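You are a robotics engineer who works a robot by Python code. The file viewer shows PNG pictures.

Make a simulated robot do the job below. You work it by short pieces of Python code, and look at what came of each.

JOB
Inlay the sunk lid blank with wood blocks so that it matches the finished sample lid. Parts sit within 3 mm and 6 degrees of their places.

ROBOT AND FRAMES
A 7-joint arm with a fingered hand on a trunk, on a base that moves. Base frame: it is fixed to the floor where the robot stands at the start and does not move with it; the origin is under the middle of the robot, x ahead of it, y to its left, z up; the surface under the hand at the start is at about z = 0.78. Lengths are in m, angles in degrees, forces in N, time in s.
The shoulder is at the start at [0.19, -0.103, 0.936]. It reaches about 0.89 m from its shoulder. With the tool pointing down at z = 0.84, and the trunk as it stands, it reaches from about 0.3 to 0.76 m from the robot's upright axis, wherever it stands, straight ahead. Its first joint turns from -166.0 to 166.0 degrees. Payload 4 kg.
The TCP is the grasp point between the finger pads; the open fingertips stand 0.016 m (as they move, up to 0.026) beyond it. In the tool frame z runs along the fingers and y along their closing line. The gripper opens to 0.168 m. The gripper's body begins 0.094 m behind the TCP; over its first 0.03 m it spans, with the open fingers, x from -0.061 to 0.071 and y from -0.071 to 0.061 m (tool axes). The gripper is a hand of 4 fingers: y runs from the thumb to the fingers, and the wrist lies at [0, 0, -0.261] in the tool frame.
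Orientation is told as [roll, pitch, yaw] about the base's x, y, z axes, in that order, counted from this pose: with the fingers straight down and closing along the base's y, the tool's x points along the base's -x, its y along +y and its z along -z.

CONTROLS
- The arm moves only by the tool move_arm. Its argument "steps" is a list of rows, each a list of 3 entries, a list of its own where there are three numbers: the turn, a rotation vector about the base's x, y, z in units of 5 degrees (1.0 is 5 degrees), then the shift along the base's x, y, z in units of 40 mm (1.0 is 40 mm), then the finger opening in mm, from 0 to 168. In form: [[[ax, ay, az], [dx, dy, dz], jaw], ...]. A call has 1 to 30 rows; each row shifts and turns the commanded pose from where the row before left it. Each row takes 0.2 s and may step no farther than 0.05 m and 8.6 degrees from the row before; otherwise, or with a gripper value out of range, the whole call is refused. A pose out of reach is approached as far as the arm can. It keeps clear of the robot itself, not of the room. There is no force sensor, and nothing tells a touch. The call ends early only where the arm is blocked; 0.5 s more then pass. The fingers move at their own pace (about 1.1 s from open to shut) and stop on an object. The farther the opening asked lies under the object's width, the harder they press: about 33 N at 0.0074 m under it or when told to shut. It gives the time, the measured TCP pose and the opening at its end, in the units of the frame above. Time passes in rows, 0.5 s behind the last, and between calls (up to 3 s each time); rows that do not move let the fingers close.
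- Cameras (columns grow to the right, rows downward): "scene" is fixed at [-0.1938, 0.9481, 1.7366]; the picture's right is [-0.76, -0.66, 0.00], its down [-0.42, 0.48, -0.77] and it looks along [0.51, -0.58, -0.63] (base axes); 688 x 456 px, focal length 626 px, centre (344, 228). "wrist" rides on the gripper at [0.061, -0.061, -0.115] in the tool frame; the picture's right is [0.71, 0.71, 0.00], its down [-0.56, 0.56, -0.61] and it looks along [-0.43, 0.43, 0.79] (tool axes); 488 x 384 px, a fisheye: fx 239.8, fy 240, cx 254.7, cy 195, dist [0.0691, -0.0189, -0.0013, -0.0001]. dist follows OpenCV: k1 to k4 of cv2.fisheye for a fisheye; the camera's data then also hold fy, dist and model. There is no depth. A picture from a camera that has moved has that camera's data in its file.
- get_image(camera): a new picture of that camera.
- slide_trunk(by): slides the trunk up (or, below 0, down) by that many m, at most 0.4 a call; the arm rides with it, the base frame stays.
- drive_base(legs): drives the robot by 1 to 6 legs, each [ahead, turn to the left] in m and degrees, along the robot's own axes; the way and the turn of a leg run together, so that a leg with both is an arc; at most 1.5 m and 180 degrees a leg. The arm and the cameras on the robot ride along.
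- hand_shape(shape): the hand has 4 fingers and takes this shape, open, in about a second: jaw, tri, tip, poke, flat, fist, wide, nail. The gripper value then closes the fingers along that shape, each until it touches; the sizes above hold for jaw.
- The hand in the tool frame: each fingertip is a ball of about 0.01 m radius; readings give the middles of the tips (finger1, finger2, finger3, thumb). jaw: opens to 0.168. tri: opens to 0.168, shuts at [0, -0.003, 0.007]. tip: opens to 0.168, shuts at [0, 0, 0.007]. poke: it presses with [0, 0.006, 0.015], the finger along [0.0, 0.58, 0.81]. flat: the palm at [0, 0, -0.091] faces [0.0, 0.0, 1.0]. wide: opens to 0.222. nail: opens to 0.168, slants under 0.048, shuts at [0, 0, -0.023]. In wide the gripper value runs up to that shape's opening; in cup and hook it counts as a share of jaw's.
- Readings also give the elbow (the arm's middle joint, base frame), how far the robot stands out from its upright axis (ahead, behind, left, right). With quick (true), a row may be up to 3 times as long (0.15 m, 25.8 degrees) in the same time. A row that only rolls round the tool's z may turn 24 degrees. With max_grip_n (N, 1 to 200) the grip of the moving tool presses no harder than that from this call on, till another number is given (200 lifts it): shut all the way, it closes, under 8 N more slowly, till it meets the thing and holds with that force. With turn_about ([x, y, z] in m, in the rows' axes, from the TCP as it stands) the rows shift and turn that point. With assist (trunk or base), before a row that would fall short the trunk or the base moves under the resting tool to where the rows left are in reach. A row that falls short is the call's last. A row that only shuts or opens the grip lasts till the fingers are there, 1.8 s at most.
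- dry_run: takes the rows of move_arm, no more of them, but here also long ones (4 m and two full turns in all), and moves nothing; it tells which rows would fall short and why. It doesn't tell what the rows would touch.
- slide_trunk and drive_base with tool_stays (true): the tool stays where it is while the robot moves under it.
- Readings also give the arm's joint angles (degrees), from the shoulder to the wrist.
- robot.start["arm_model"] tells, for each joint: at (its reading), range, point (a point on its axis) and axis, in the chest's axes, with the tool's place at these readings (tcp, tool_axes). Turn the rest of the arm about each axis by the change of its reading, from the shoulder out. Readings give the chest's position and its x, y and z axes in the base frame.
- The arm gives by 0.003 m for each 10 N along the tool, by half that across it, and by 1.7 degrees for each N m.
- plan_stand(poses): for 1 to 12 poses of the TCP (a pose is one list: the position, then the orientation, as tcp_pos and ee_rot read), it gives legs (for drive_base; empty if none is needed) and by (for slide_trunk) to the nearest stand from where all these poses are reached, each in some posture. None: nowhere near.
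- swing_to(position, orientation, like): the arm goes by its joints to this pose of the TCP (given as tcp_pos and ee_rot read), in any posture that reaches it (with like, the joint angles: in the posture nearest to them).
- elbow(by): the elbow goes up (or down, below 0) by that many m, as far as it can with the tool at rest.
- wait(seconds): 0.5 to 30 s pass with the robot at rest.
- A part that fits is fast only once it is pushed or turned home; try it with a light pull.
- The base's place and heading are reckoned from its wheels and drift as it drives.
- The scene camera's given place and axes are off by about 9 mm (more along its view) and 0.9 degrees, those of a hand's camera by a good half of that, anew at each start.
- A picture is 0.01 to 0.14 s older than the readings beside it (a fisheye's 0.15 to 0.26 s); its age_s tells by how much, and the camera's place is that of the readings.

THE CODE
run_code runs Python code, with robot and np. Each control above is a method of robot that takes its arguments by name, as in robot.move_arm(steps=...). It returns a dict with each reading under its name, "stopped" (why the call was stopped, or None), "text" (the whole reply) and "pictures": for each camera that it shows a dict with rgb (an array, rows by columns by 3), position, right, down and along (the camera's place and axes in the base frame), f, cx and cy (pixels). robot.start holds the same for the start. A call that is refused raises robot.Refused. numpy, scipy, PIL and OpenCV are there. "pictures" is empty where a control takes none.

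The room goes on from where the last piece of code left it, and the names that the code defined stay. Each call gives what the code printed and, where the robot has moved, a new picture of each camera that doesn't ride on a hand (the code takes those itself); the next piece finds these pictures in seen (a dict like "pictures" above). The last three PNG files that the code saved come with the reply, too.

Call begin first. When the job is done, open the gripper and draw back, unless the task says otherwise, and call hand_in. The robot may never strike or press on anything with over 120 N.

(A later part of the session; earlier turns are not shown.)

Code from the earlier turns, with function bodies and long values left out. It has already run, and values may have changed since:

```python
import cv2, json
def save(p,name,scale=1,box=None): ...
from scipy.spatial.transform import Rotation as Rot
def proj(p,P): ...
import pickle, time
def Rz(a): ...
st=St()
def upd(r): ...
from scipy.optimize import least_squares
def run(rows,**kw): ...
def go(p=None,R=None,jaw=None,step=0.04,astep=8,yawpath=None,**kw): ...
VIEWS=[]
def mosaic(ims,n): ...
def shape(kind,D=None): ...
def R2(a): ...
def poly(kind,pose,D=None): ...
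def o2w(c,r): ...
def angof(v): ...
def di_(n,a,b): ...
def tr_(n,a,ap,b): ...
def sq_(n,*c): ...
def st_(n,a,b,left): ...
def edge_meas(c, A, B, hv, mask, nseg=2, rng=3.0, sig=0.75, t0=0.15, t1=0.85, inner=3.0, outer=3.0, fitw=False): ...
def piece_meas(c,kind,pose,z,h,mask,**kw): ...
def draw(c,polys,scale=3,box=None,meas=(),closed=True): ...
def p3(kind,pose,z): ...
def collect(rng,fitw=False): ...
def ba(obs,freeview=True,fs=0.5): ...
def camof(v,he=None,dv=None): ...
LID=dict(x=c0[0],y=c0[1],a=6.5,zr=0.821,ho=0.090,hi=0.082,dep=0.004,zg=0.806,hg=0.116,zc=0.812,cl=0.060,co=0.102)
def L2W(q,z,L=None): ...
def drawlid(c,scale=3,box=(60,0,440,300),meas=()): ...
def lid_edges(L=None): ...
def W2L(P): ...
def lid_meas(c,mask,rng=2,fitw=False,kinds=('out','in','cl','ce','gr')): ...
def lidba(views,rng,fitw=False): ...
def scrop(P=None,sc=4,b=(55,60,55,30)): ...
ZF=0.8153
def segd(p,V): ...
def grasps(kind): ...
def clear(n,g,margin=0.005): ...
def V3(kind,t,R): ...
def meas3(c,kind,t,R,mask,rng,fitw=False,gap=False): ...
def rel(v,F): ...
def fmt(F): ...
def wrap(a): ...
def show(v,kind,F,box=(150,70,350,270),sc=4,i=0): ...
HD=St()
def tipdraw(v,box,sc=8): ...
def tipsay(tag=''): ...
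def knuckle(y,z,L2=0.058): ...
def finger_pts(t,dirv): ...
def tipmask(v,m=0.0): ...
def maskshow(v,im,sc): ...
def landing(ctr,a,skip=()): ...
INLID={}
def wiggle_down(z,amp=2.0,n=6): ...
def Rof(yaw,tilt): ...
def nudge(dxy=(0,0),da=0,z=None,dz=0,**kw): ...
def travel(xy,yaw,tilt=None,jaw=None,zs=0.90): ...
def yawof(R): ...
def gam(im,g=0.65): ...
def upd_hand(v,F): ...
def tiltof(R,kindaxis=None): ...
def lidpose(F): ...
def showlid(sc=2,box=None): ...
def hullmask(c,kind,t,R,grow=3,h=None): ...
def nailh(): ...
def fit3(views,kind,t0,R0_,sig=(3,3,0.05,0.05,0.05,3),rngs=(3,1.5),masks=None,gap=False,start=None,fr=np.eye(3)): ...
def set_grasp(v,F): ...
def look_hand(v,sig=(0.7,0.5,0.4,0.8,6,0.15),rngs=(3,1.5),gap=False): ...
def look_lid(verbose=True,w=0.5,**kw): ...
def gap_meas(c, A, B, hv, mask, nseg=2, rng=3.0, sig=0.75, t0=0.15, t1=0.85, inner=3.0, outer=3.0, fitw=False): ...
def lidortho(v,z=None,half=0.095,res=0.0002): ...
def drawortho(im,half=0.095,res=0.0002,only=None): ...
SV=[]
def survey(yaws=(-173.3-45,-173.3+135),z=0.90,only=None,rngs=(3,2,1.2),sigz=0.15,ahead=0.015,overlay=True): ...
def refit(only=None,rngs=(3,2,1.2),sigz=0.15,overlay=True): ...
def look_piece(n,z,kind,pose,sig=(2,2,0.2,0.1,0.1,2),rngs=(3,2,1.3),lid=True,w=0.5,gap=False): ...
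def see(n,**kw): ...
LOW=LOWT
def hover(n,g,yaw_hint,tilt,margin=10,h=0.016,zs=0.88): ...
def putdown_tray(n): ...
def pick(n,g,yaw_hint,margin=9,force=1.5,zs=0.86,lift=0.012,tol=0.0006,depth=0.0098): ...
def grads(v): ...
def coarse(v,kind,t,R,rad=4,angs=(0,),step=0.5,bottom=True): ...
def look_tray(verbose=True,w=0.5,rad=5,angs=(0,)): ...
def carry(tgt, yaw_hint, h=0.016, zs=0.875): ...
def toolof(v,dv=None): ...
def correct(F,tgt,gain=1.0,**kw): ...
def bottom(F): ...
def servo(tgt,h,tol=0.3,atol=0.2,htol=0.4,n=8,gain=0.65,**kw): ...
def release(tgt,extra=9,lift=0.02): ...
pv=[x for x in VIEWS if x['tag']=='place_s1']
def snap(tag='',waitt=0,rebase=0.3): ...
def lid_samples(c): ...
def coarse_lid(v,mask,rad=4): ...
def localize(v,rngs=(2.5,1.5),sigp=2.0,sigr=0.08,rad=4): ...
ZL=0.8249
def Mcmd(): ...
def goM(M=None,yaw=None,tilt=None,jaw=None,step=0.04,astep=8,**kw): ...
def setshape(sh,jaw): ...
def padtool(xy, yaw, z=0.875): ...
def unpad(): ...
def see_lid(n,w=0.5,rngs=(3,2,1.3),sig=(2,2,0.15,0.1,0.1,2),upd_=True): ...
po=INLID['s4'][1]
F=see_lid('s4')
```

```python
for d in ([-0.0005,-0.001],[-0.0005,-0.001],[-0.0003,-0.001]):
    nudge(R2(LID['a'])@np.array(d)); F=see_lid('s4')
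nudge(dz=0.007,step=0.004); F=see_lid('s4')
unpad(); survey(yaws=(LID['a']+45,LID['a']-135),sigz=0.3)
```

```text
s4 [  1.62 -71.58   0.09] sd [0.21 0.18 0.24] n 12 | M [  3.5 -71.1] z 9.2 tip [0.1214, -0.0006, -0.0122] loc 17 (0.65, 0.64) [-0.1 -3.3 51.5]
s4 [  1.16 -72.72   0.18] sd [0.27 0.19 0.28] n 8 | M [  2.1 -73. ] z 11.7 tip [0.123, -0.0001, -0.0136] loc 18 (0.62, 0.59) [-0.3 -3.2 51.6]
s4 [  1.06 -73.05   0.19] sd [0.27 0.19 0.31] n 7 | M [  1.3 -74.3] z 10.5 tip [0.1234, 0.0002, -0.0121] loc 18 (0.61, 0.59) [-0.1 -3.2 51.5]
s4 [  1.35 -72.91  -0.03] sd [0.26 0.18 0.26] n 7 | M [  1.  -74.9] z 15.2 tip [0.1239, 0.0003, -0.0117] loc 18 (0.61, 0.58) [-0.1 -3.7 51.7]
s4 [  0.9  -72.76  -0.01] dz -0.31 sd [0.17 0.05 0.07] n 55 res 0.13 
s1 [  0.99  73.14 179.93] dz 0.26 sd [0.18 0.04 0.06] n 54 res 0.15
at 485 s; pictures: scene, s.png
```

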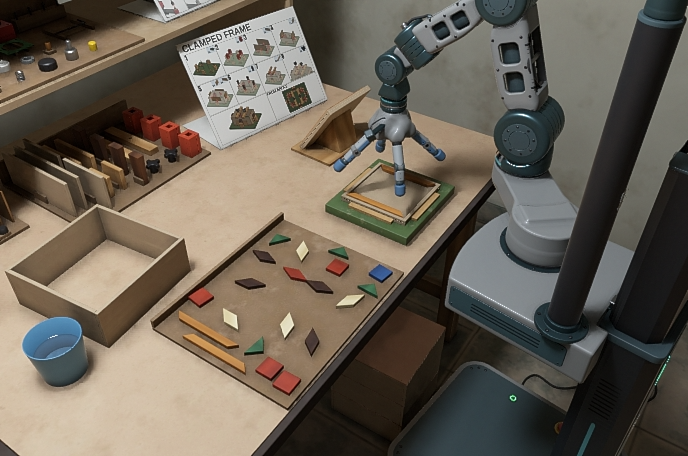

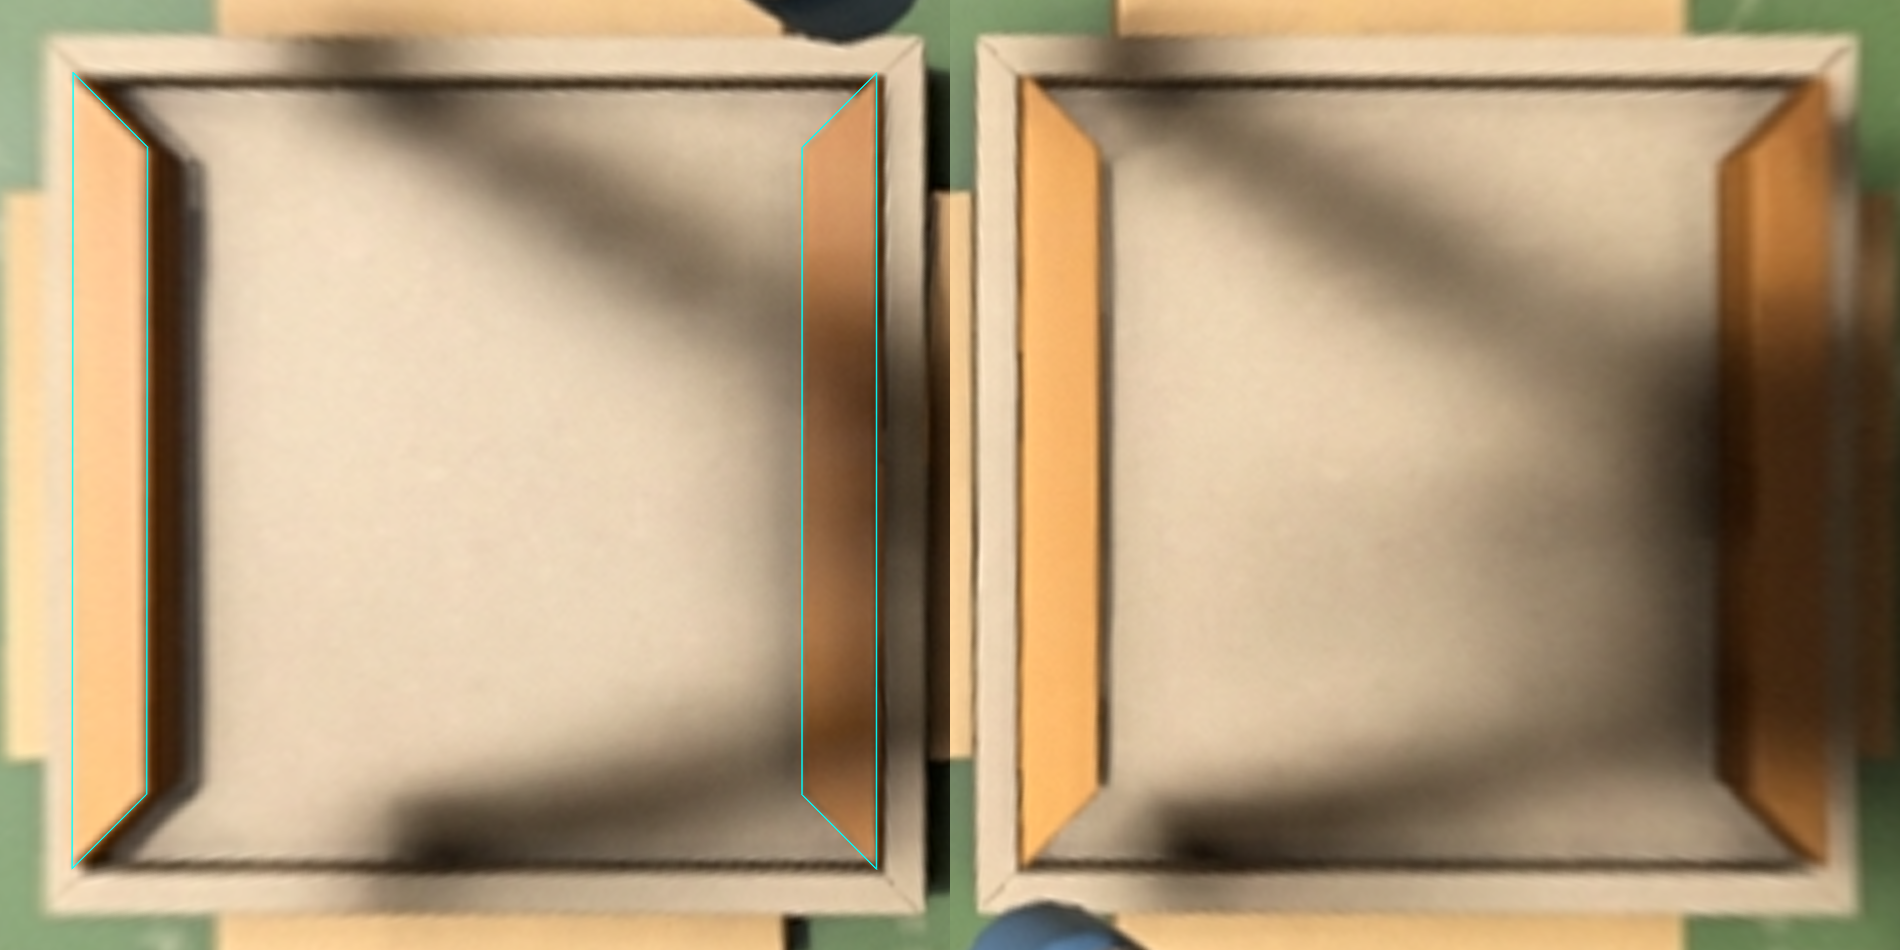

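```python
setshape('tip',26); goM(np.r_[L2W([0,-0.01],0)[0,:2],ZF+LOW+0.015],LID['a']-45,0,step=0.015)
def where(w=0.5):
    v=snap('w',w,rebase=0); p=localize(v,rad=3); p,R=toolof(v); M=p+R@st.m; HD.v=v
    return M
M0=where(); C0=Mcmd(); 
for d in [(0.5,0)]*3+[(-0.5,0)]*3+[(0,0.5)]*3+[(0,-0.5)]*3+[(0.25,0.25)]*2+[(-0.25,-0.25)]*2+[(0,0)]*2:
    nudge(np.array(d)/1000); M=where()
    print(d,'cmd',np.round((Mcmd()-C0)*1000,2),'act-cmd',np.round((M-M0-Mcmd()+C0)*1000,2),HD.v['rot'],HD.v['q'],np.round(HD.v['sd'][:3],2))
```

```text
(0.5, 0) cmd [0.5 0.  0. ] act-cmd [ 0.87 -0.04 -0.11] [ -0.2  -0.1 -38.3] [54.2, -61.1, 24.2, 121.6, 0.1, 34.3, -44.8] [0.14 0.16 0.1 ]
(0.5, 0) cmd [1. 0. 0.] act-cmd [ 0.34 -0.09 -0.09] [ -0.2  -0.1 -38.3] [54.2, -61.1, 24.2, 121.6, 0.1, 34.3, -44.8] [0.14 0.15 0.1 ]
(0.5, 0) cmd [1.5 0.  0. ] act-cmd [-0.15 -0.06 -0.1 ] [ -0.2  -0.1 -38.3] [54.2, -61.1, 24.2, 121.6, 0.1, 34.3, -44.8] [0.14 0.16 0.1 ]
(-0.5, 0) cmd [1. 0. 0.] act-cmd [ 0.35 -0.09 -0.11] [ -0.2  -0.1 -38.3] [54.2, -61.1, 24.2, 121.6, 0.1, 34.3, -44.8] [0.14 0.16 0.1 ]
(-0.5, 0) cmd [0.5 0.  0. ] act-cmd [ 0.84 -0.07 -0.1 ] [ -0.2  -0.1 -38.3] [54.2, -61.1, 24.2, 121.6, 0.1, 34.3, -44.8] [0.14 0.16 0.1 ]
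(-0.5, 0) cmd [0. 0. 0.] act-cmd [ 0.64 -0.69 -0.08] [ -0.2  -0.1 -38.3] [54.3, -61.1, 24.2, 121.7, 0.1, 34.2, -44.9] [0.13 0.15 0.1 ]
(0, 0.5) cmd [0.  0.5 0. ] act-cmd [ 0.01 -0.47 -0.24] [ -0.2  -0.1 -38.3] [54.2, -61.2, 24.1, 121.9, 0.1, 34.1, -44.7] [0.13 0.15 0.1 ]
(0, 0.5) cmd [0. 1. 0.] act-cmd [ 0.01 -1.   -0.25] [ -0.2  -0.1 -38.3] [54.2, -61.2, 24.1, 121.9, 0.1, 34.2, -44.7] [0.13 0.15 0.1 ]
(0, 0.5) cmd [0.  1.5 0. ] act-cmd [ 0.19 -0.09 -0.31] [ -0.2  -0.1 -38.3] [54.1, -61.3, 24.1, 121.9, 0.1, 34.1, -44.5] [0.13 0.15 0.1 ]
(0, -0.5) cmd [0. 1. 0.] act-cmd [ 0.18  0.37 -0.33] [ -0.2  -0.1 -38.3] [54.1, -61.3, 24.1, 121.9, 0.1, 34.1, -44.5] [0.13 0.15 0.1 ]
(0, -0.5) cmd [0.  0.5 0. ] act-cmd [ 0.03 -0.62  0.66] [ -0.2  -0.1 -38.3] [54.2, -61.2, 23.9, 121.9, 0.1, 34.3, -44.8] [0.14 0.15 0.1 ]
(0, -0.5) cmd [0. 0. 0.] act-cmd [ 0.06 -0.05  0.62] [ -0.2  -0.1 -38.3] [54.2, -61.2, 23.9, 121.9, 0.1, 34.3, -44.8] [0.14 0.15 0.1 ]
(0.25, 0.25) cmd [0.25 0.25 0.  ] act-cmd [ 0.63  0.39 -0.43] [ -0.2  -0.1 -38.3] [54.1, -61.1, 24.2, 121.7, 0.1, 34.2, -44.7] [0.14 0.15 0.1 ]
(0.25, 0.25) cmd [0.5 0.5 0. ] act-cmd [ 0.31  0.1  -0.41] [ -0.2  -0.1 -38.3] [54.1, -61.1, 24.2, 121.7, 0.1, 34.2, -44.7] [0.14 0.15 0.1 ]
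(-0.25, -0.25) cmd [0.25 0.25 0.  ] act-cmd [ 0.55  0.33 -0.41] [ -0.2  -0.1 -38.3] [54.1, -61.1, 24.2, 121.7, 0.1, 34.2, -44.7] [0.14 0.15 0.1 ]
(-0.25, -0.25) cmd [0. 0. 0.] act-cmd [ 0.01 -0.12  0.52] [ -0.2  -0.1 -38.3] [54.2, -61.2, 24.0, 121.9, 0.1, 34.3, -44.8] [0.14 0.15 0.1 ]
(0, 0) cmd [0. 0. 0.] act-cmd [ 0.12 -0.08  0.47] [ -0.2  -0.1 -38.3] [54.2, -61.1, 24.0, 121.9, 0.1, 34.3, -44.8] [0.14 0.16 0.1 ]
(0, 0) cmd [0. 0. 0.] act-cmd [ 0.12 -0.08  0.47] [ -0.2  -0.1 -38.3] [54.2, -61.1, 24.0, 121.9, 0.1, 34.3, -44.8] [0.14 0.16 0.1 ]
at 508 s; pictures: scene
```

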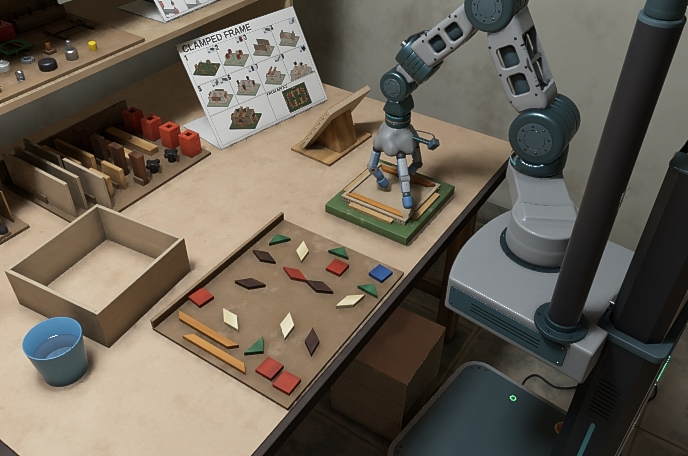

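```python
def hop(dxy=(0,0),da=0,dz=0,up=0.004,hold=1):
    j=float(st.jaw); d=np.r_[dxy,dz]; r_=st.R@st.m; d=d-(Rz(da)@r_-r_)
    rows=[[[0,0,da/5],[float(d[0]/0.04),float(d[1]/0.04),float((d[2]+up)/0.04)],j]]+[[[0,0,0],[0,0,0],j]]*hold+[[[0,0,0],[0,0,-up/0.04],j]]
    st.p=st.p+d; st.yaw+=da; st.R=Rof(st.yaw,st.tilt); return run(rows)
for up in (0.004,0.008):
  print('up',up)
  for d in [(0,0),(0,0),(0.3,0),(0.3,0),(0,0.3),(0,0.3),(-0.6,0),(0,-0.6),(0,0)]:
    hop(np.array(d)/1000,up=up); M=where()
    print(d,'cmd',np.round((Mcmd()-C0)*1000,2),'act-cmd',np.round((M-M0-Mcmd()+C0)*1000,2),HD.v['rot'],HD.v['q'])
```

```text
up 0.004
(0, 0) cmd [0. 0. 0.] act-cmd [0.35 0.04 0.13] [ -0.2  -0.1 -38.3] [54.1, -61.1, 24.0, 121.9, 0.1, 34.2, -44.8]
(0, 0) cmd [0. 0. 0.] act-cmd [ 0.35  0.02 -0.07] [ -0.2  -0.1 -38.3] [54.1, -61.0, 24.0, 121.9, 0.1, 34.1, -44.8]
(0.3, 0) cmd [0.3 0.  0. ] act-cmd [ 0.06  0.18 -0.27] [ -0.2  -0.1 -38.3] [54.0, -60.9, 24.1, 122.0, 0.1, 34.1, -44.8]
(0.3, 0) cmd [0.6 0.  0. ] act-cmd [1.07 0.01 0.62] [ -0.2  -0.1 -38.3] [53.8, -60.7, 24.0, 121.7, 0.1, 34.3, -44.9]
(0, 0.3) cmd [0.6 0.3 0. ] act-cmd [0.35 0.41 0.37] [ -0.2  -0.1 -38.3] [53.8, -60.7, 23.9, 121.9, 0.1, 34.2, -44.8]
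(0, 0.3) cmd [0.6 0.6 0. ] act-cmd [0.25 0.05 0.07] [ -0.2  -0.1 -38.3] [53.7, -60.6, 24.0, 122.0, 0.1, 34.1, -44.8]
(-0.6, 0) cmd [-0.   0.6  0. ] act-cmd [ 0.7  -0.06  0.  ] [ -0.2  -0.1 -38.3] [53.7, -60.6, 23.9, 122.1, 0.1, 34.1, -44.8]
(0, -0.6) cmd [-0. -0.  0.] act-cmd [ 0.62  0.5  -0.16] [ -0.2  -0.1 -38.3] [53.6, -60.5, 23.9, 122.1, 0.1, 34.0, -44.8]
(0, 0) cmd [-0. -0.  0.] act-cmd [0.46 0.44 0.09] [ -0.2  -0.1 -38.3] [53.5, -60.4, 23.9, 122.2, 0.1, 34.1, -44.9]
up 0.008
(0, 0) cmd [-0. -0.  0.] act-cmd [ 0.55 -0.2   0.52] [ -0.2  -0.1 -38.3] [53.5, -60.2, 23.7, 122.3, 0.1, 34.1, -45.0]
(0, 0) cmd [-0. -0.  0.] act-cmd [ 0.49 -0.2   0.45] [ -0.2  -0.1 -38.3] [53.3, -60.0, 23.7, 122.4, 0.1, 34.1, -45.0]
(0.3, 0) cmd [ 0.3 -0.   0. ] act-cmd [ 0.03 -0.26  0.46] [ -0.2  -0.1 -38.3] [53.2, -59.9, 23.6, 122.5, 0.1, 34.0, -45.1]
(0.3, 0) cmd [ 0.6 -0.   0. ] act-cmd [0.43 0.29 0.48] [ -0.2  -0.1 -38.3] [53.0, -59.7, 23.6, 122.4, 0.1, 34.0, -45.0]
(0, 0.3) cmd [0.6 0.3 0. ] act-cmd [ 0.45 -0.12 -0.03] [ -0.2  -0.1 -38.3] [52.9, -59.5, 23.7, 122.5, 0.1, 33.9, -45.1]
(0, 0.3) cmd [0.6 0.6 0. ] act-cmd [-0.54  0.19  0.27] [ -0.2  -0.1 -38.3] [52.8, -59.5, 23.5, 122.8, 0.1, 33.8, -45.0]
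(-0.6, 0) cmd [-0.   0.6  0. ] act-cmd [-0.06  0.08  0.52] [ -0.2  -0.1 -38.3] [55.0, -62.3, 24.3, 121.4, 0.1, 34.5, -44.5]
(0, -0.6) cmd [-0. -0.  0.] act-cmd [ 0.73 -0.07 -0.14] [ -0.2  -0.1 -38.3] [54.9, -62.0, 24.4, 121.3, 0.1, 34.4, -44.6]
(0, 0) cmd [-0. -0.  0.] act-cmd [0.11 0.64 0.04] [ -0.2  -0.1 -38.3] [54.7, -61.9, 24.2, 121.5, 0.1, 34.4, -44.5]
at 535 s; pictures: scene
```

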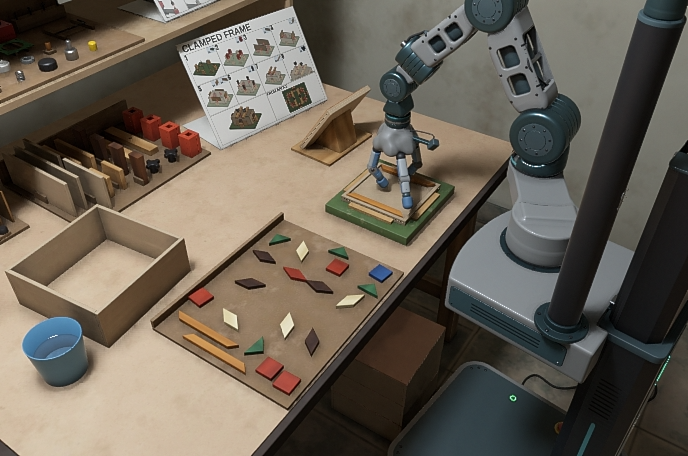

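```python
def pad_on(n,ql,yaw,press=0.0022):
    q=L2W(np.array(ql)/1000,0)[0,:2]; padtool(q,yaw); nudge(z=ZL+0.0102+0.005,step=0.015); F=see_lid(n)
    nudge(q-HD.M[:2],dz=-(HD.M[2]-ZL-0.0102)+0.002); nudge(dz=-0.002-press,step=0.0025); return see_lid(n)
F=pad_on('s1',(-30,73),LID['a'])
for i in range(5):
    if lidpose(F)[0]<0.35: break
    nudge(R2(LID['a'])@np.array([-0.0007,0.0002])); F=see_lid('s1')
save(showlid(),'a.png')
nudge(dz=0.007,step=0.004); F=see_lid('s1')
```

```text
s1 [  0.62  73.56 179.92] sd [0.21 0.09 0.12] n 17 | M [-28.8  73.3] z 16.5 tip [0.1235, 0.0005, -0.013] loc 33 (0.65, 0.63) [ 0.  -4.   6.3]
s1 [  0.14  73.81 179.78] sd [0.21 0.1  0.14] n 16 | M [-30.7  74.4] z 9.9 tip [0.125, 0.0005, -0.0139] loc 27 (0.64, 0.62) [-0.1 -3.2  6.3]
s1 [  0.78  73.65 179.91] sd [0.21 0.1  0.13] n 17 | M [-31.5  74. ] z 13.9 tip [0.1248, 0.0003, -0.0131] loc 30 (0.65, 0.63) [-0.2 -4.   6.3]
at 547 s; pictures: scene, a.png
```

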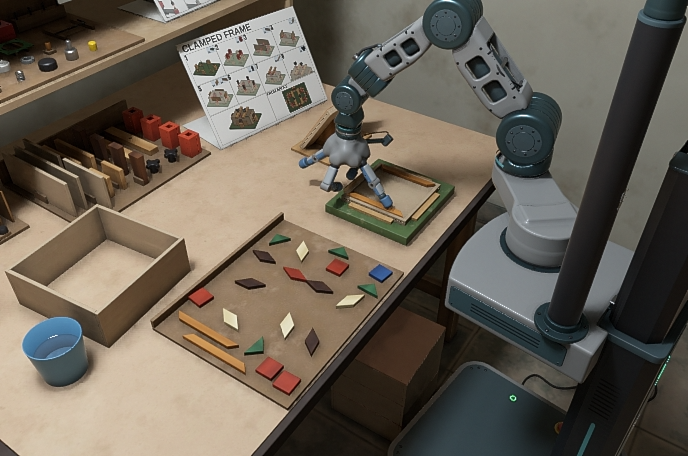

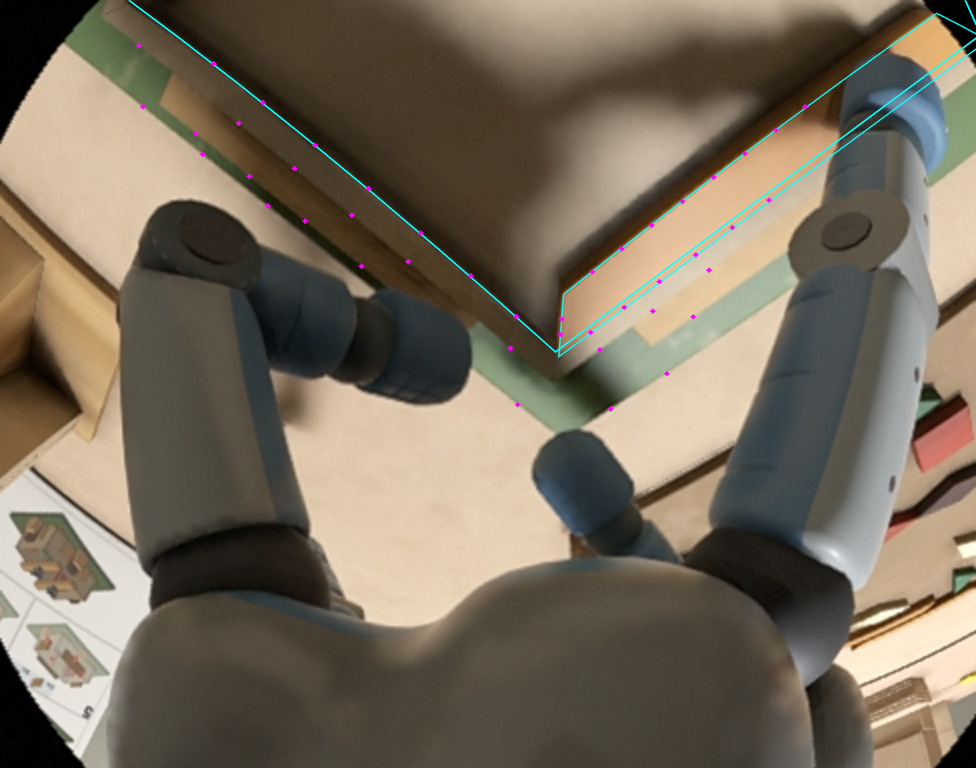

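```python
def pad_slide(n,goal,dirv,step=0.7,nmax=7,press=0.0018,side=(0,0)):
    # slide until the piece's lid position along dirv passes goal
    dirv=np.array(dirv,float)
    nudge(dz=-(HD.M[2]-ZL-0.0102)+0.002); nudge(dz=-0.002-press,step=0.0025); F=see_lid(n)
    for i in range(nmax):
        if lidpose(F)[:2]@dirv>goal: break
        nudge(R2(LID['a'])@(dirv*step+np.array(side))/1000); F=see_lid(n)
    nudge(dz=0.007,step=0.004); print('lifted:'); return see_lid(n)
F=pad_slide('s1',0.3,(-1,0))
q=L2W([-0.03,-0.0728],0)[0,:2]; padtool(q,LID['a']); nudge(z=ZL+0.0102+0.005,step=0.015); F=see_lid('s4'); nudge(q-HD.M[:2])
F=pad_slide('s4',0.3,(-1,0),side=(0,-0.5))
save(showlid(),'a.png')
```

```text
s1 [  0.74  73.75 179.82] sd [0.21 0.1  0.14] n 16 | M [-30.5  74. ] z 10.2 tip [0.1252, 0.0001, -0.014] loc 29 (0.65, 0.63) [-0.2 -3.6  6.3]
s1 [  0.33  73.68 179.8 ] sd [0.2  0.1  0.13] n 16 | M [-31.   73.3] z 10.2 tip [0.1232, 0.0, -0.0121] loc 30 (0.65, 0.63) [-0.2 -3.4  6.3]
s1 [ -1.17  73.55 179.87] sd [0.21 0.1  0.14] n 16 | M [-30.4  73.2] z 10.9 tip [0.123, -0.0002, -0.0132] loc 32 (0.65, 0.64) [-0.2 -3.4  6.3]
lifted:
s1 [  -0.88   73.47 -179.98] sd [0.21 0.1  0.13] n 17 | M [-32.1  73.9] z 14.7 tip [0.1246, 0.0004, -0.0131] loc 32 (0.66, 0.64) [ 0.  -4.1  6.4]
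s4 [ -0.27 -72.61  -0.1 ] sd [0.21 0.09 0.1 ] n 19 | M [-30.3 -70.4] z 15.7 tip [0.1246, 0.0004, -0.0131] loc 23 (0.67, 0.65) [-0.1 -4.   6.2]
s4 [ -0.64 -72.5    0.05] sd [0.25 0.11 0.14] n 16 | M [-29.7 -73.2] z 10.5 tip [0.1245, 0.0002, -0.0137] loc 22 (0.68, 0.67) [-0.1 -3.7  6.4]
lifted:
s4 [ -0.59 -72.46  -0.16] sd [0.23 0.1  0.13] n 17 | M [-28.9 -73.6] z 15.3 tip [0.1235, -0.0003, -0.0129] loc 24 (0.68, 0.67) [-0.2 -4.   6.3]
at 560 s; pictures: scene, a.png
```

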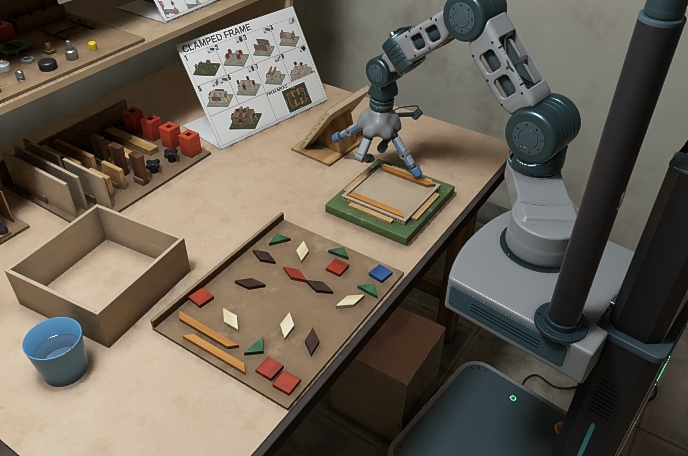

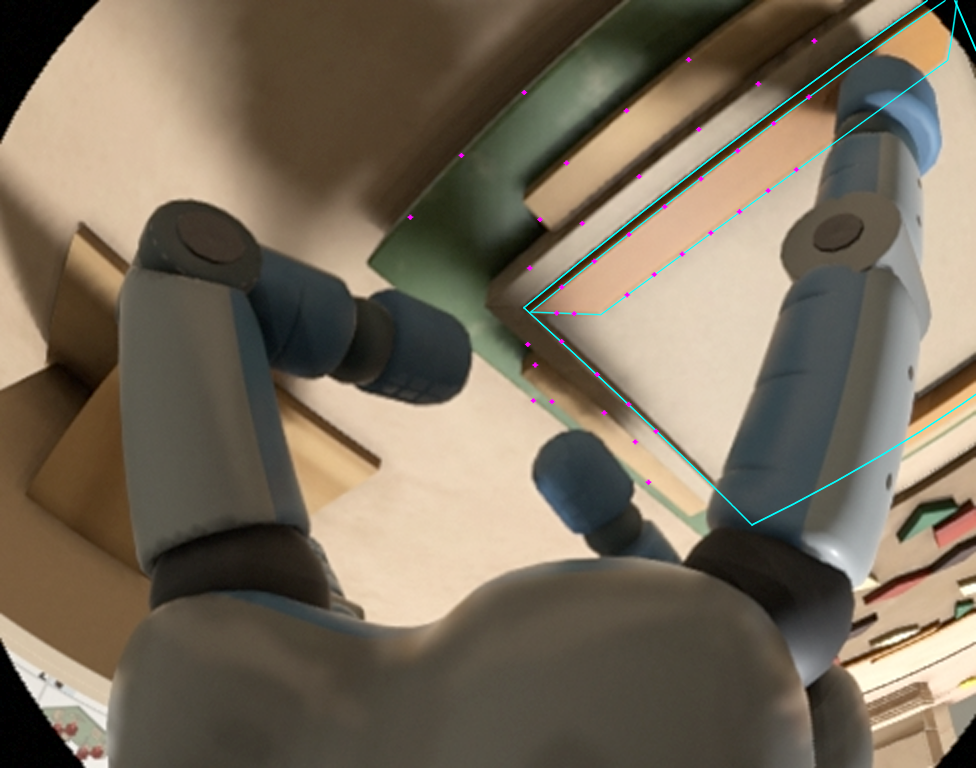

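```python
unpad(); goM(np.r_[LID['x'],LID['y'],0.89]); setshape('tip',40)
def sidepush(n,start,dirv,yaw,dist,jaw=40,h=1.5,steps=None,stop=None):
    q=L2W(np.array(start)/1000,0)[0,:2]; d=R2(LID['a'])@np.array(dirv,float)
    travel(q,yaw,0,jaw,zs=0.865); nudge(z=ZF+LOW+0.014,step=0.015); F=see_lid(n)
    nudge(q-HD.M[:2],dz=(ZF+LOW+h/1000+0.0004)-HD.M[2],step=0.006); F=see_lid(n)
    for s in (steps or [dist]):
        nudge(d*s/1000,step=0.002); F=see_lid(n)
        if stop and stop(F): break
    nudge(-d*0.003); nudge(dz=0.016,step=0.008)
sidepush('s4',(0,-65+17),(0,-1),LID['a']-90,0,steps=[3,1.3,1.3,1.3,1.3,1.3],stop=lambda F: W2L(HD.M)[0,1]*1000-lidpose(F)[1]<17.3 or lidpose(F)[1]<-73.4)
survey(yaws=(LID['a']+45,LID['a']-135),sigz=0.3)
```

```text
s4 [ -0.59 -72.54  -0.83] sd [1.99 0.28 0.51] n 9 | M [  1.  -48.1] z 17.1 tip [0.1228, 0.0003, -0.0124] loc 24 (0.72, 0.65) [  0.1   0.1 -83.4]
s4 [ -0.59 -72.39  -0.79] sd [1.99 0.27 0.32] n 12 | M [ -0.2 -48.1] z 5.3 tip [0.1228, 0.0003, -0.0124] loc 25 (0.71, 0.66) [  0.1   0.1 -83.4]
s4 [ -0.59 -72.6   -0.05] sd [1.99 0.29 0.4 ] n 9 | M [  0.2 -51.1] z 5.1 tip [0.1228, 0.0003, -0.0124] loc 24 (0.72, 0.66) [  0.1   0.1 -83.4]
s4 [ -0.59 -72.75   0.17] sd [1.99 0.28 0.37] n 9 | M [ -0.1 -52.6] z 4.9 tip [0.1228, 0.0003, -0.0124] loc 24 (0.72, 0.68) [  0.1   0.1 -83.5]
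s4 [ -0.59 -72.79   0.44] sd [1.98 0.29 0.34] n 9 | M [ -0.3 -54. ] z 4.8 tip [0.1228, 0.0003, -0.0124] loc 23 (0.73, 0.67) [  0.1   0.1 -83.5]
s4 [ -0.59 -72.79   0.45] sd [1.98 0.29 0.35] n 9 | M [  0.3 -54.9] z 4.7 tip [0.1228, 0.0003, -0.0124] loc 24 (0.72, 0.67) [  0.1   0.1 -83.5]
s4 [ -0.59 -72.8    0.34] sd [1.99 0.27 0.39] n 8 | M [  0.  -56.3] z 4.6 tip [0.1228, 0.0003, -0.0124] loc 23 (0.72, 0.67) [  0.1   0.1 -83.5]
s4 [  0.29 -72.66   0.05] dz -0.08 sd [0.19 0.05 0.08] n 56 res 0.12 
s1 [ -0.73  72.97 179.87] dz 0.21 sd [0.17 0.04 0.06] n 54 res 0.12
at 588 s; pictures: scene, s.png
```

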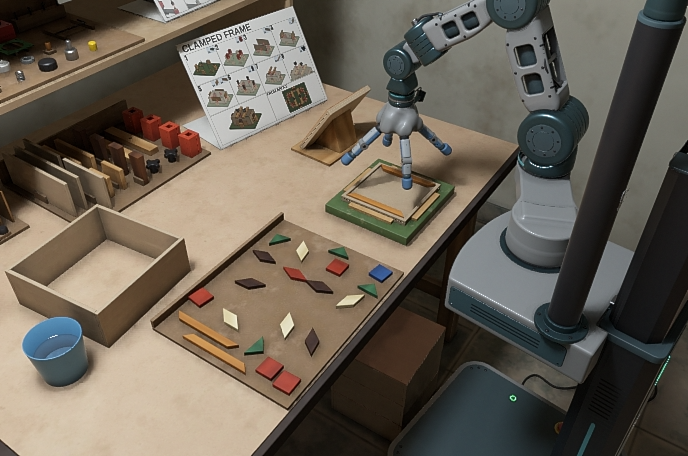

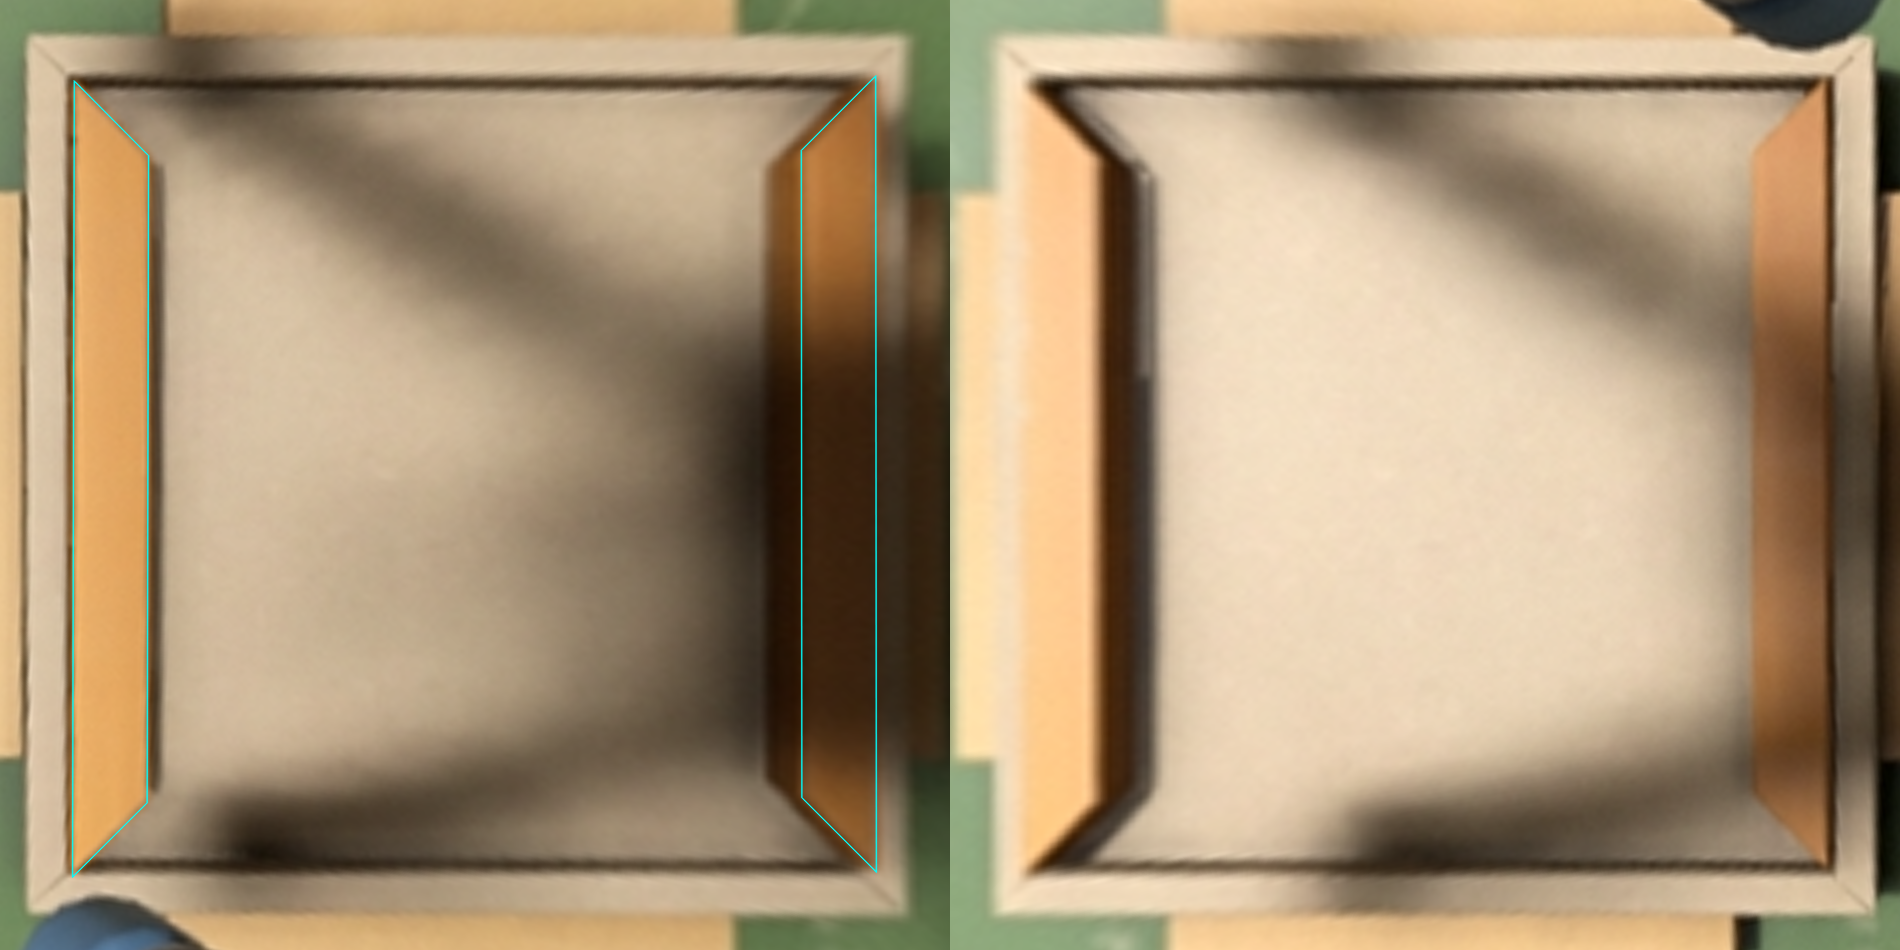

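```python
def push(start,dirv,yaw,dist,jaw=40,h=1.5,step=1.3,n=None,stall=0.7):
    q=L2W(np.array(start)/1000,0)[0,:2]; dl=np.array(dirv,float); dl/=np.linalg.norm(dl); d=R2(LID['a'])@dl; HD.held=False
    travel(q,yaw,0,jaw,zs=0.865); nudge(z=ZF+LOW+0.014,step=0.015); M=where()
    nudge(q-M[:2],dz=(ZF+LOW+h/1000+0.0004)-M[2],step=0.006); M0=where(); C0=Mcmd(); s0=(W2L(M0)[0]*1000-start)@dl; s=s0; log=[]
    while s<dist-0.3:
        ds=min(step,dist-s) if dist-s<5 else dist-s-3.9; ds=max(ds,1.1); nudge(d*ds/1000,step=0.003); s+=ds; M=where(); act=(W2L(M)[0]*1000-start)@dl; log.append((round(s,1),round(act,1),round((M[2]-ZF-LOW)*1000,1),HD.v['rot'][:2].tolist()))
        if s-act>stall+0.8: break
    print('push (cmd,act,h,rot)',[(float(a),float(b),float(c),e) for a,b,c,e in log])
    nudge(-d*0.003); nudge(dz=0.016,step=0.008)
push((0,-52),(0,-1),LID['a']-90,8)
push((0,52),(0,1),LID['a']-90,8)
survey(yaws=(LID['a']+45,LID['a']-135),sigz=0.3)
```

```text
push (cmd,act,h,rot) [(4.1, 4.4, 1.8, [0.0, 0.2]), (5.4, 5.1, 1.7, [0.0, 0.2]), (6.7, 6.1, 1.8, [0.0, 0.2]), (8.0, 6.7, 2.2, [0.0, 0.2])]
push (cmd,act,h,rot) [(4.1, 3.8, 2.0, [0.0, 0.2]), (5.4, 4.7, 2.1, [0.0, 0.2]), (6.7, 5.5, 2.4, [0.0, 0.2]), (8.0, 6.0, 2.7, [0.1, 0.0])]
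s4 [  0.39 -72.43  -0.04] dz -0.19 sd [0.18 0.05 0.07] n 54 res 0.12 
s1 [ -0.79  73.61 179.95] dz 0.24 sd [0.17 0.04 0.06] n 54 res 0.15
at 620 s; pictures: scene, s.png
```

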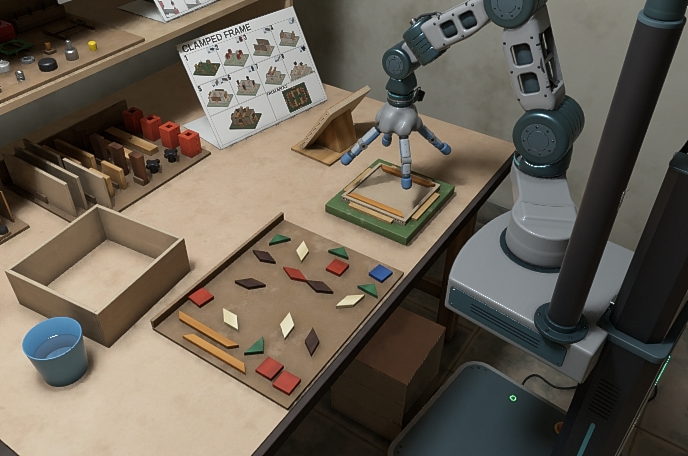

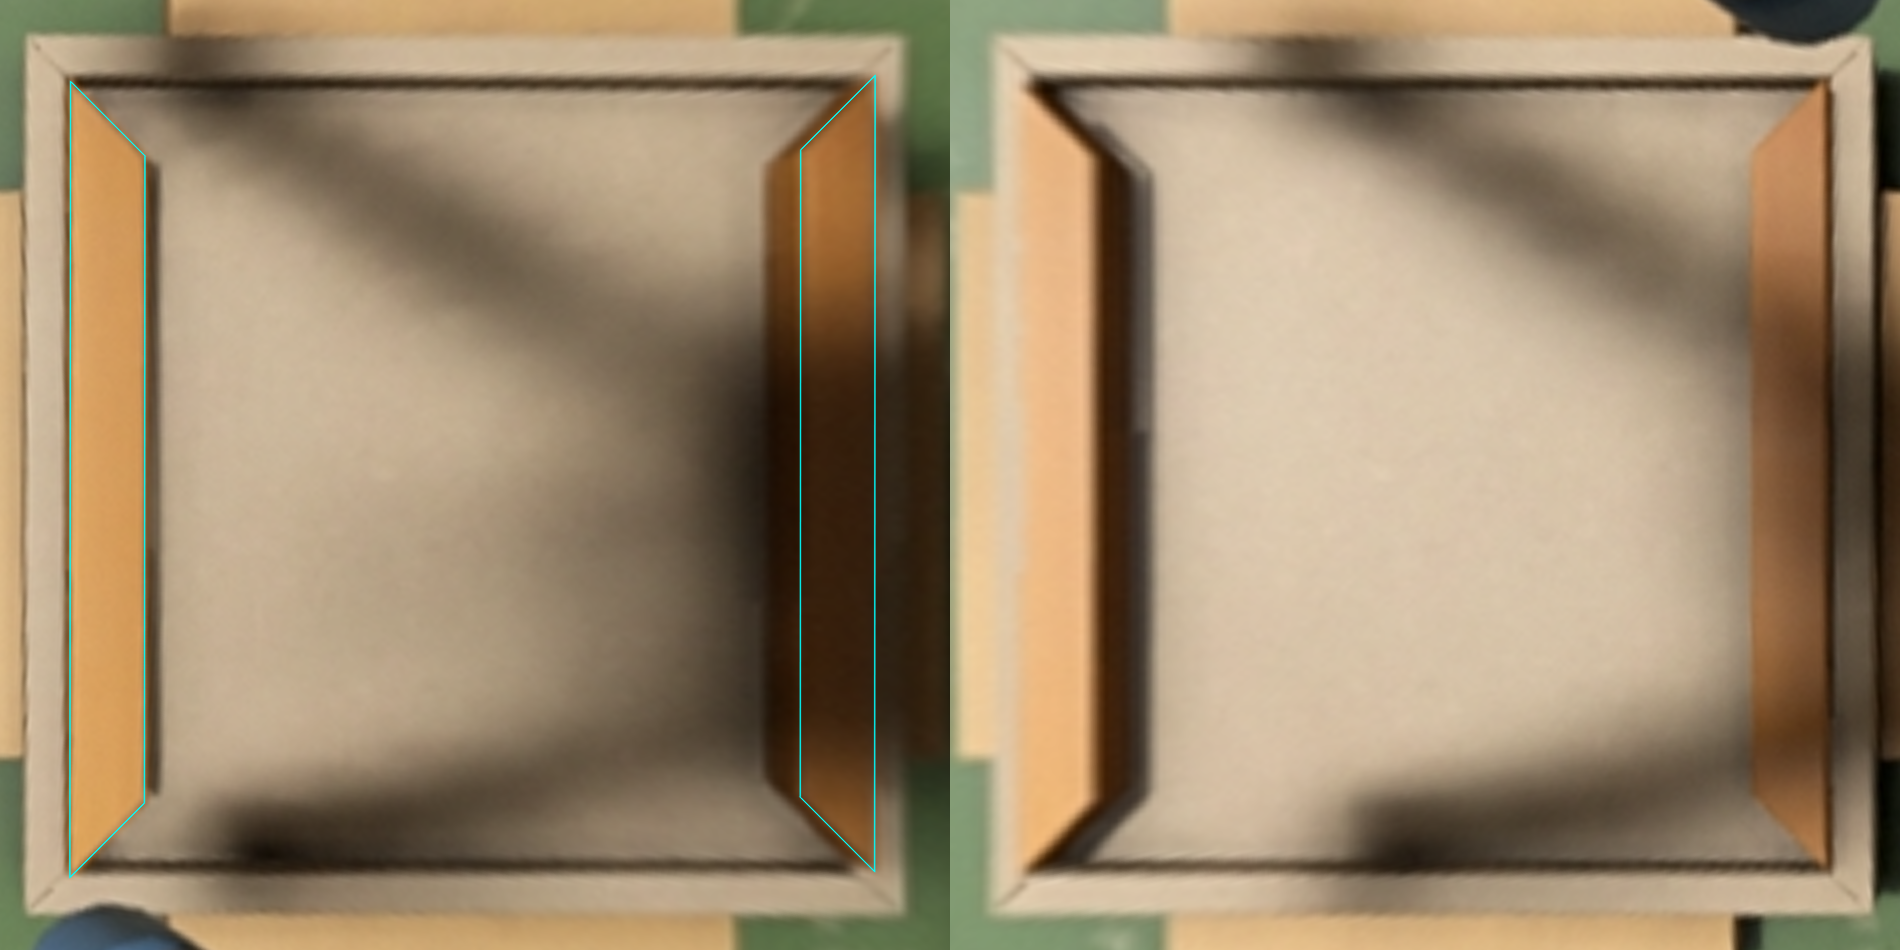

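```python
BASE=dict(LID)
def lid_edges(L=None):
    L=LID if L is None else L; E=[]; Bq=BASE
    for k in range(4):
        Q=R2(90*k); f=lambda pts,z: L2W(np.array(pts)@Q.T,z,L); g=lambda pts,z: L2W(np.array(pts)@Q.T,z,Bq)
        E.append(('out',*f([[-L['ho'],-L['ho']],[L['ho'],-L['ho']]],L['zr']),L['zr']-L['zc']))
        E.append(('in',*f([[L['hi'],-L['hi']],[-L['hi'],-L['hi']]],L['zr']),L['dep']))
        E.append(('cl',*g([[-Bq['cl'],-Bq['co']],[Bq['cl'],-Bq['co']]],Bq['zc']),Bq['zc']-Bq['zg']))
        E.append(('ce',*g([[Bq['cl'],-Bq['co']],[Bq['cl'],-Bq['ho']]],Bq['zc']),Bq['zc']-Bq['zg']))
        E.append(('ce',*g([[-Bq['cl'],-Bq['ho']],[-Bq['cl'],-Bq['co']]],Bq['zc']),Bq['zc']-Bq['zg']))
        a,b=(Bq['hgx'],Bq['hgy']) if k%2==0 else (Bq['hgy'],Bq['hgx'])
        E.append(('gr',*g([[-a,-b],[a,-b]],Bq['zg']),0.02))
    return E
def fit_lid(views,verbose=True):
    obs=[]
    for vi,v in enumerate(views):
        for o in v['lob']: o['v']=vi; obs.append(o)
    vi=np.array([o['v'] for o in obs]);ei=np.array([o['e'] for o in obs]);tt=np.array([o['t'] for o in obs]);U=np.array([o['u'] for o in obs]);M=np.array([o['m'] for o in obs]);sd=np.hypot([o['sd'] for o in obs],0.15)
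    def Lof(x): L=dict(LID); L.update(x=BASE['x']+x[0]/1000,y=BASE['y']+x[1]/1000,a=BASE['a']+x[2]); return L
    def f(x):
        E=lid_edges(Lof(x)); dv=x[3:].reshape(-1,6)/1000
        A=np.array([e[1] for e in E]);B=np.array([e[2] for e in E]); P=A[ei]*(1-tt[:,None])+B[ei]*tt[:,None]; r=np.zeros(len(obs))
        for k,v in enumerate(views):
            s=vi==k; r[s]=np.sum((proj(camof(v,None,dv[k]),P[s])-U[s])*M[s],1)
        r=r/sd; r=np.sign(r)*np.sqrt(np.log1p((r/2)**2))*2
        return np.r_[r,(dv[:,:3]/0.002).ravel(),(dv[:,3:]/np.radians(0.1)).ravel(),x[:3]/1.0]
    s=least_squares(f,np.r_[(LID['x']-BASE['x'])*1000,(LID['y']-BASE['y'])*1000,LID['a']-BASE['a'],np.concatenate([v['dv']*1000 for v in views])],method='lm'); x=s.x
    LID.update(Lof(x))
    for k,v in enumerate(views): v['dv']=x[3+6*k:][:6]/1000
    if verbose: print('lid offset',np.round(np.r_[x[:2]@R2(BASE['a']),x[2]],2),'sd',np.round(np.sqrt(np.diag(np.linalg.inv(s.jac.T@s.jac)))[:3],2),'n',len(obs))
def survey(yaws=(45,-45,-135,-215),z=0.915,only=None,rngs=(3,2,1.2),sigz=0.15,ahead=0.015,overlay=True):
    SV.clear(); HD.held=False
    M=Mcmd(); goM([M[0],M[1],max(M[2],0.87)],step=0.015)
    ys=sorted([y+BASE['a'] for y in yaws]); 
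    if abs(ys[-1]-st.yaw)<abs(ys[0]-st.yaw): ys=ys[::-1]
    for y in ys:
        az=np.radians(y+45); goM([LID['x']-ahead*np.cos(az),LID['y']-ahead*np.sin(az),z-st.mz],y,0,jaw=168)
        v=snap('survey',0.7); localize(v); SV.append(v)
    fit_lid(SV); refit(only,rngs,sigz,overlay)
survey(sigz=0.3)
```

```text
lid offset [ 0.06  0.64 -0.02] sd [0.04 0.06 0.03] n 331
s4 [  0.45 -72.89   0.05] dz -0.46 sd [0.13 0.04 0.05] n 106 res 0.16 
s1 [  -0.82   73.3  -180.  ] dz 0.18 sd [0.13 0.04 0.05] n 110 res 0.14
at 632 s; pictures: scene, s.png
```

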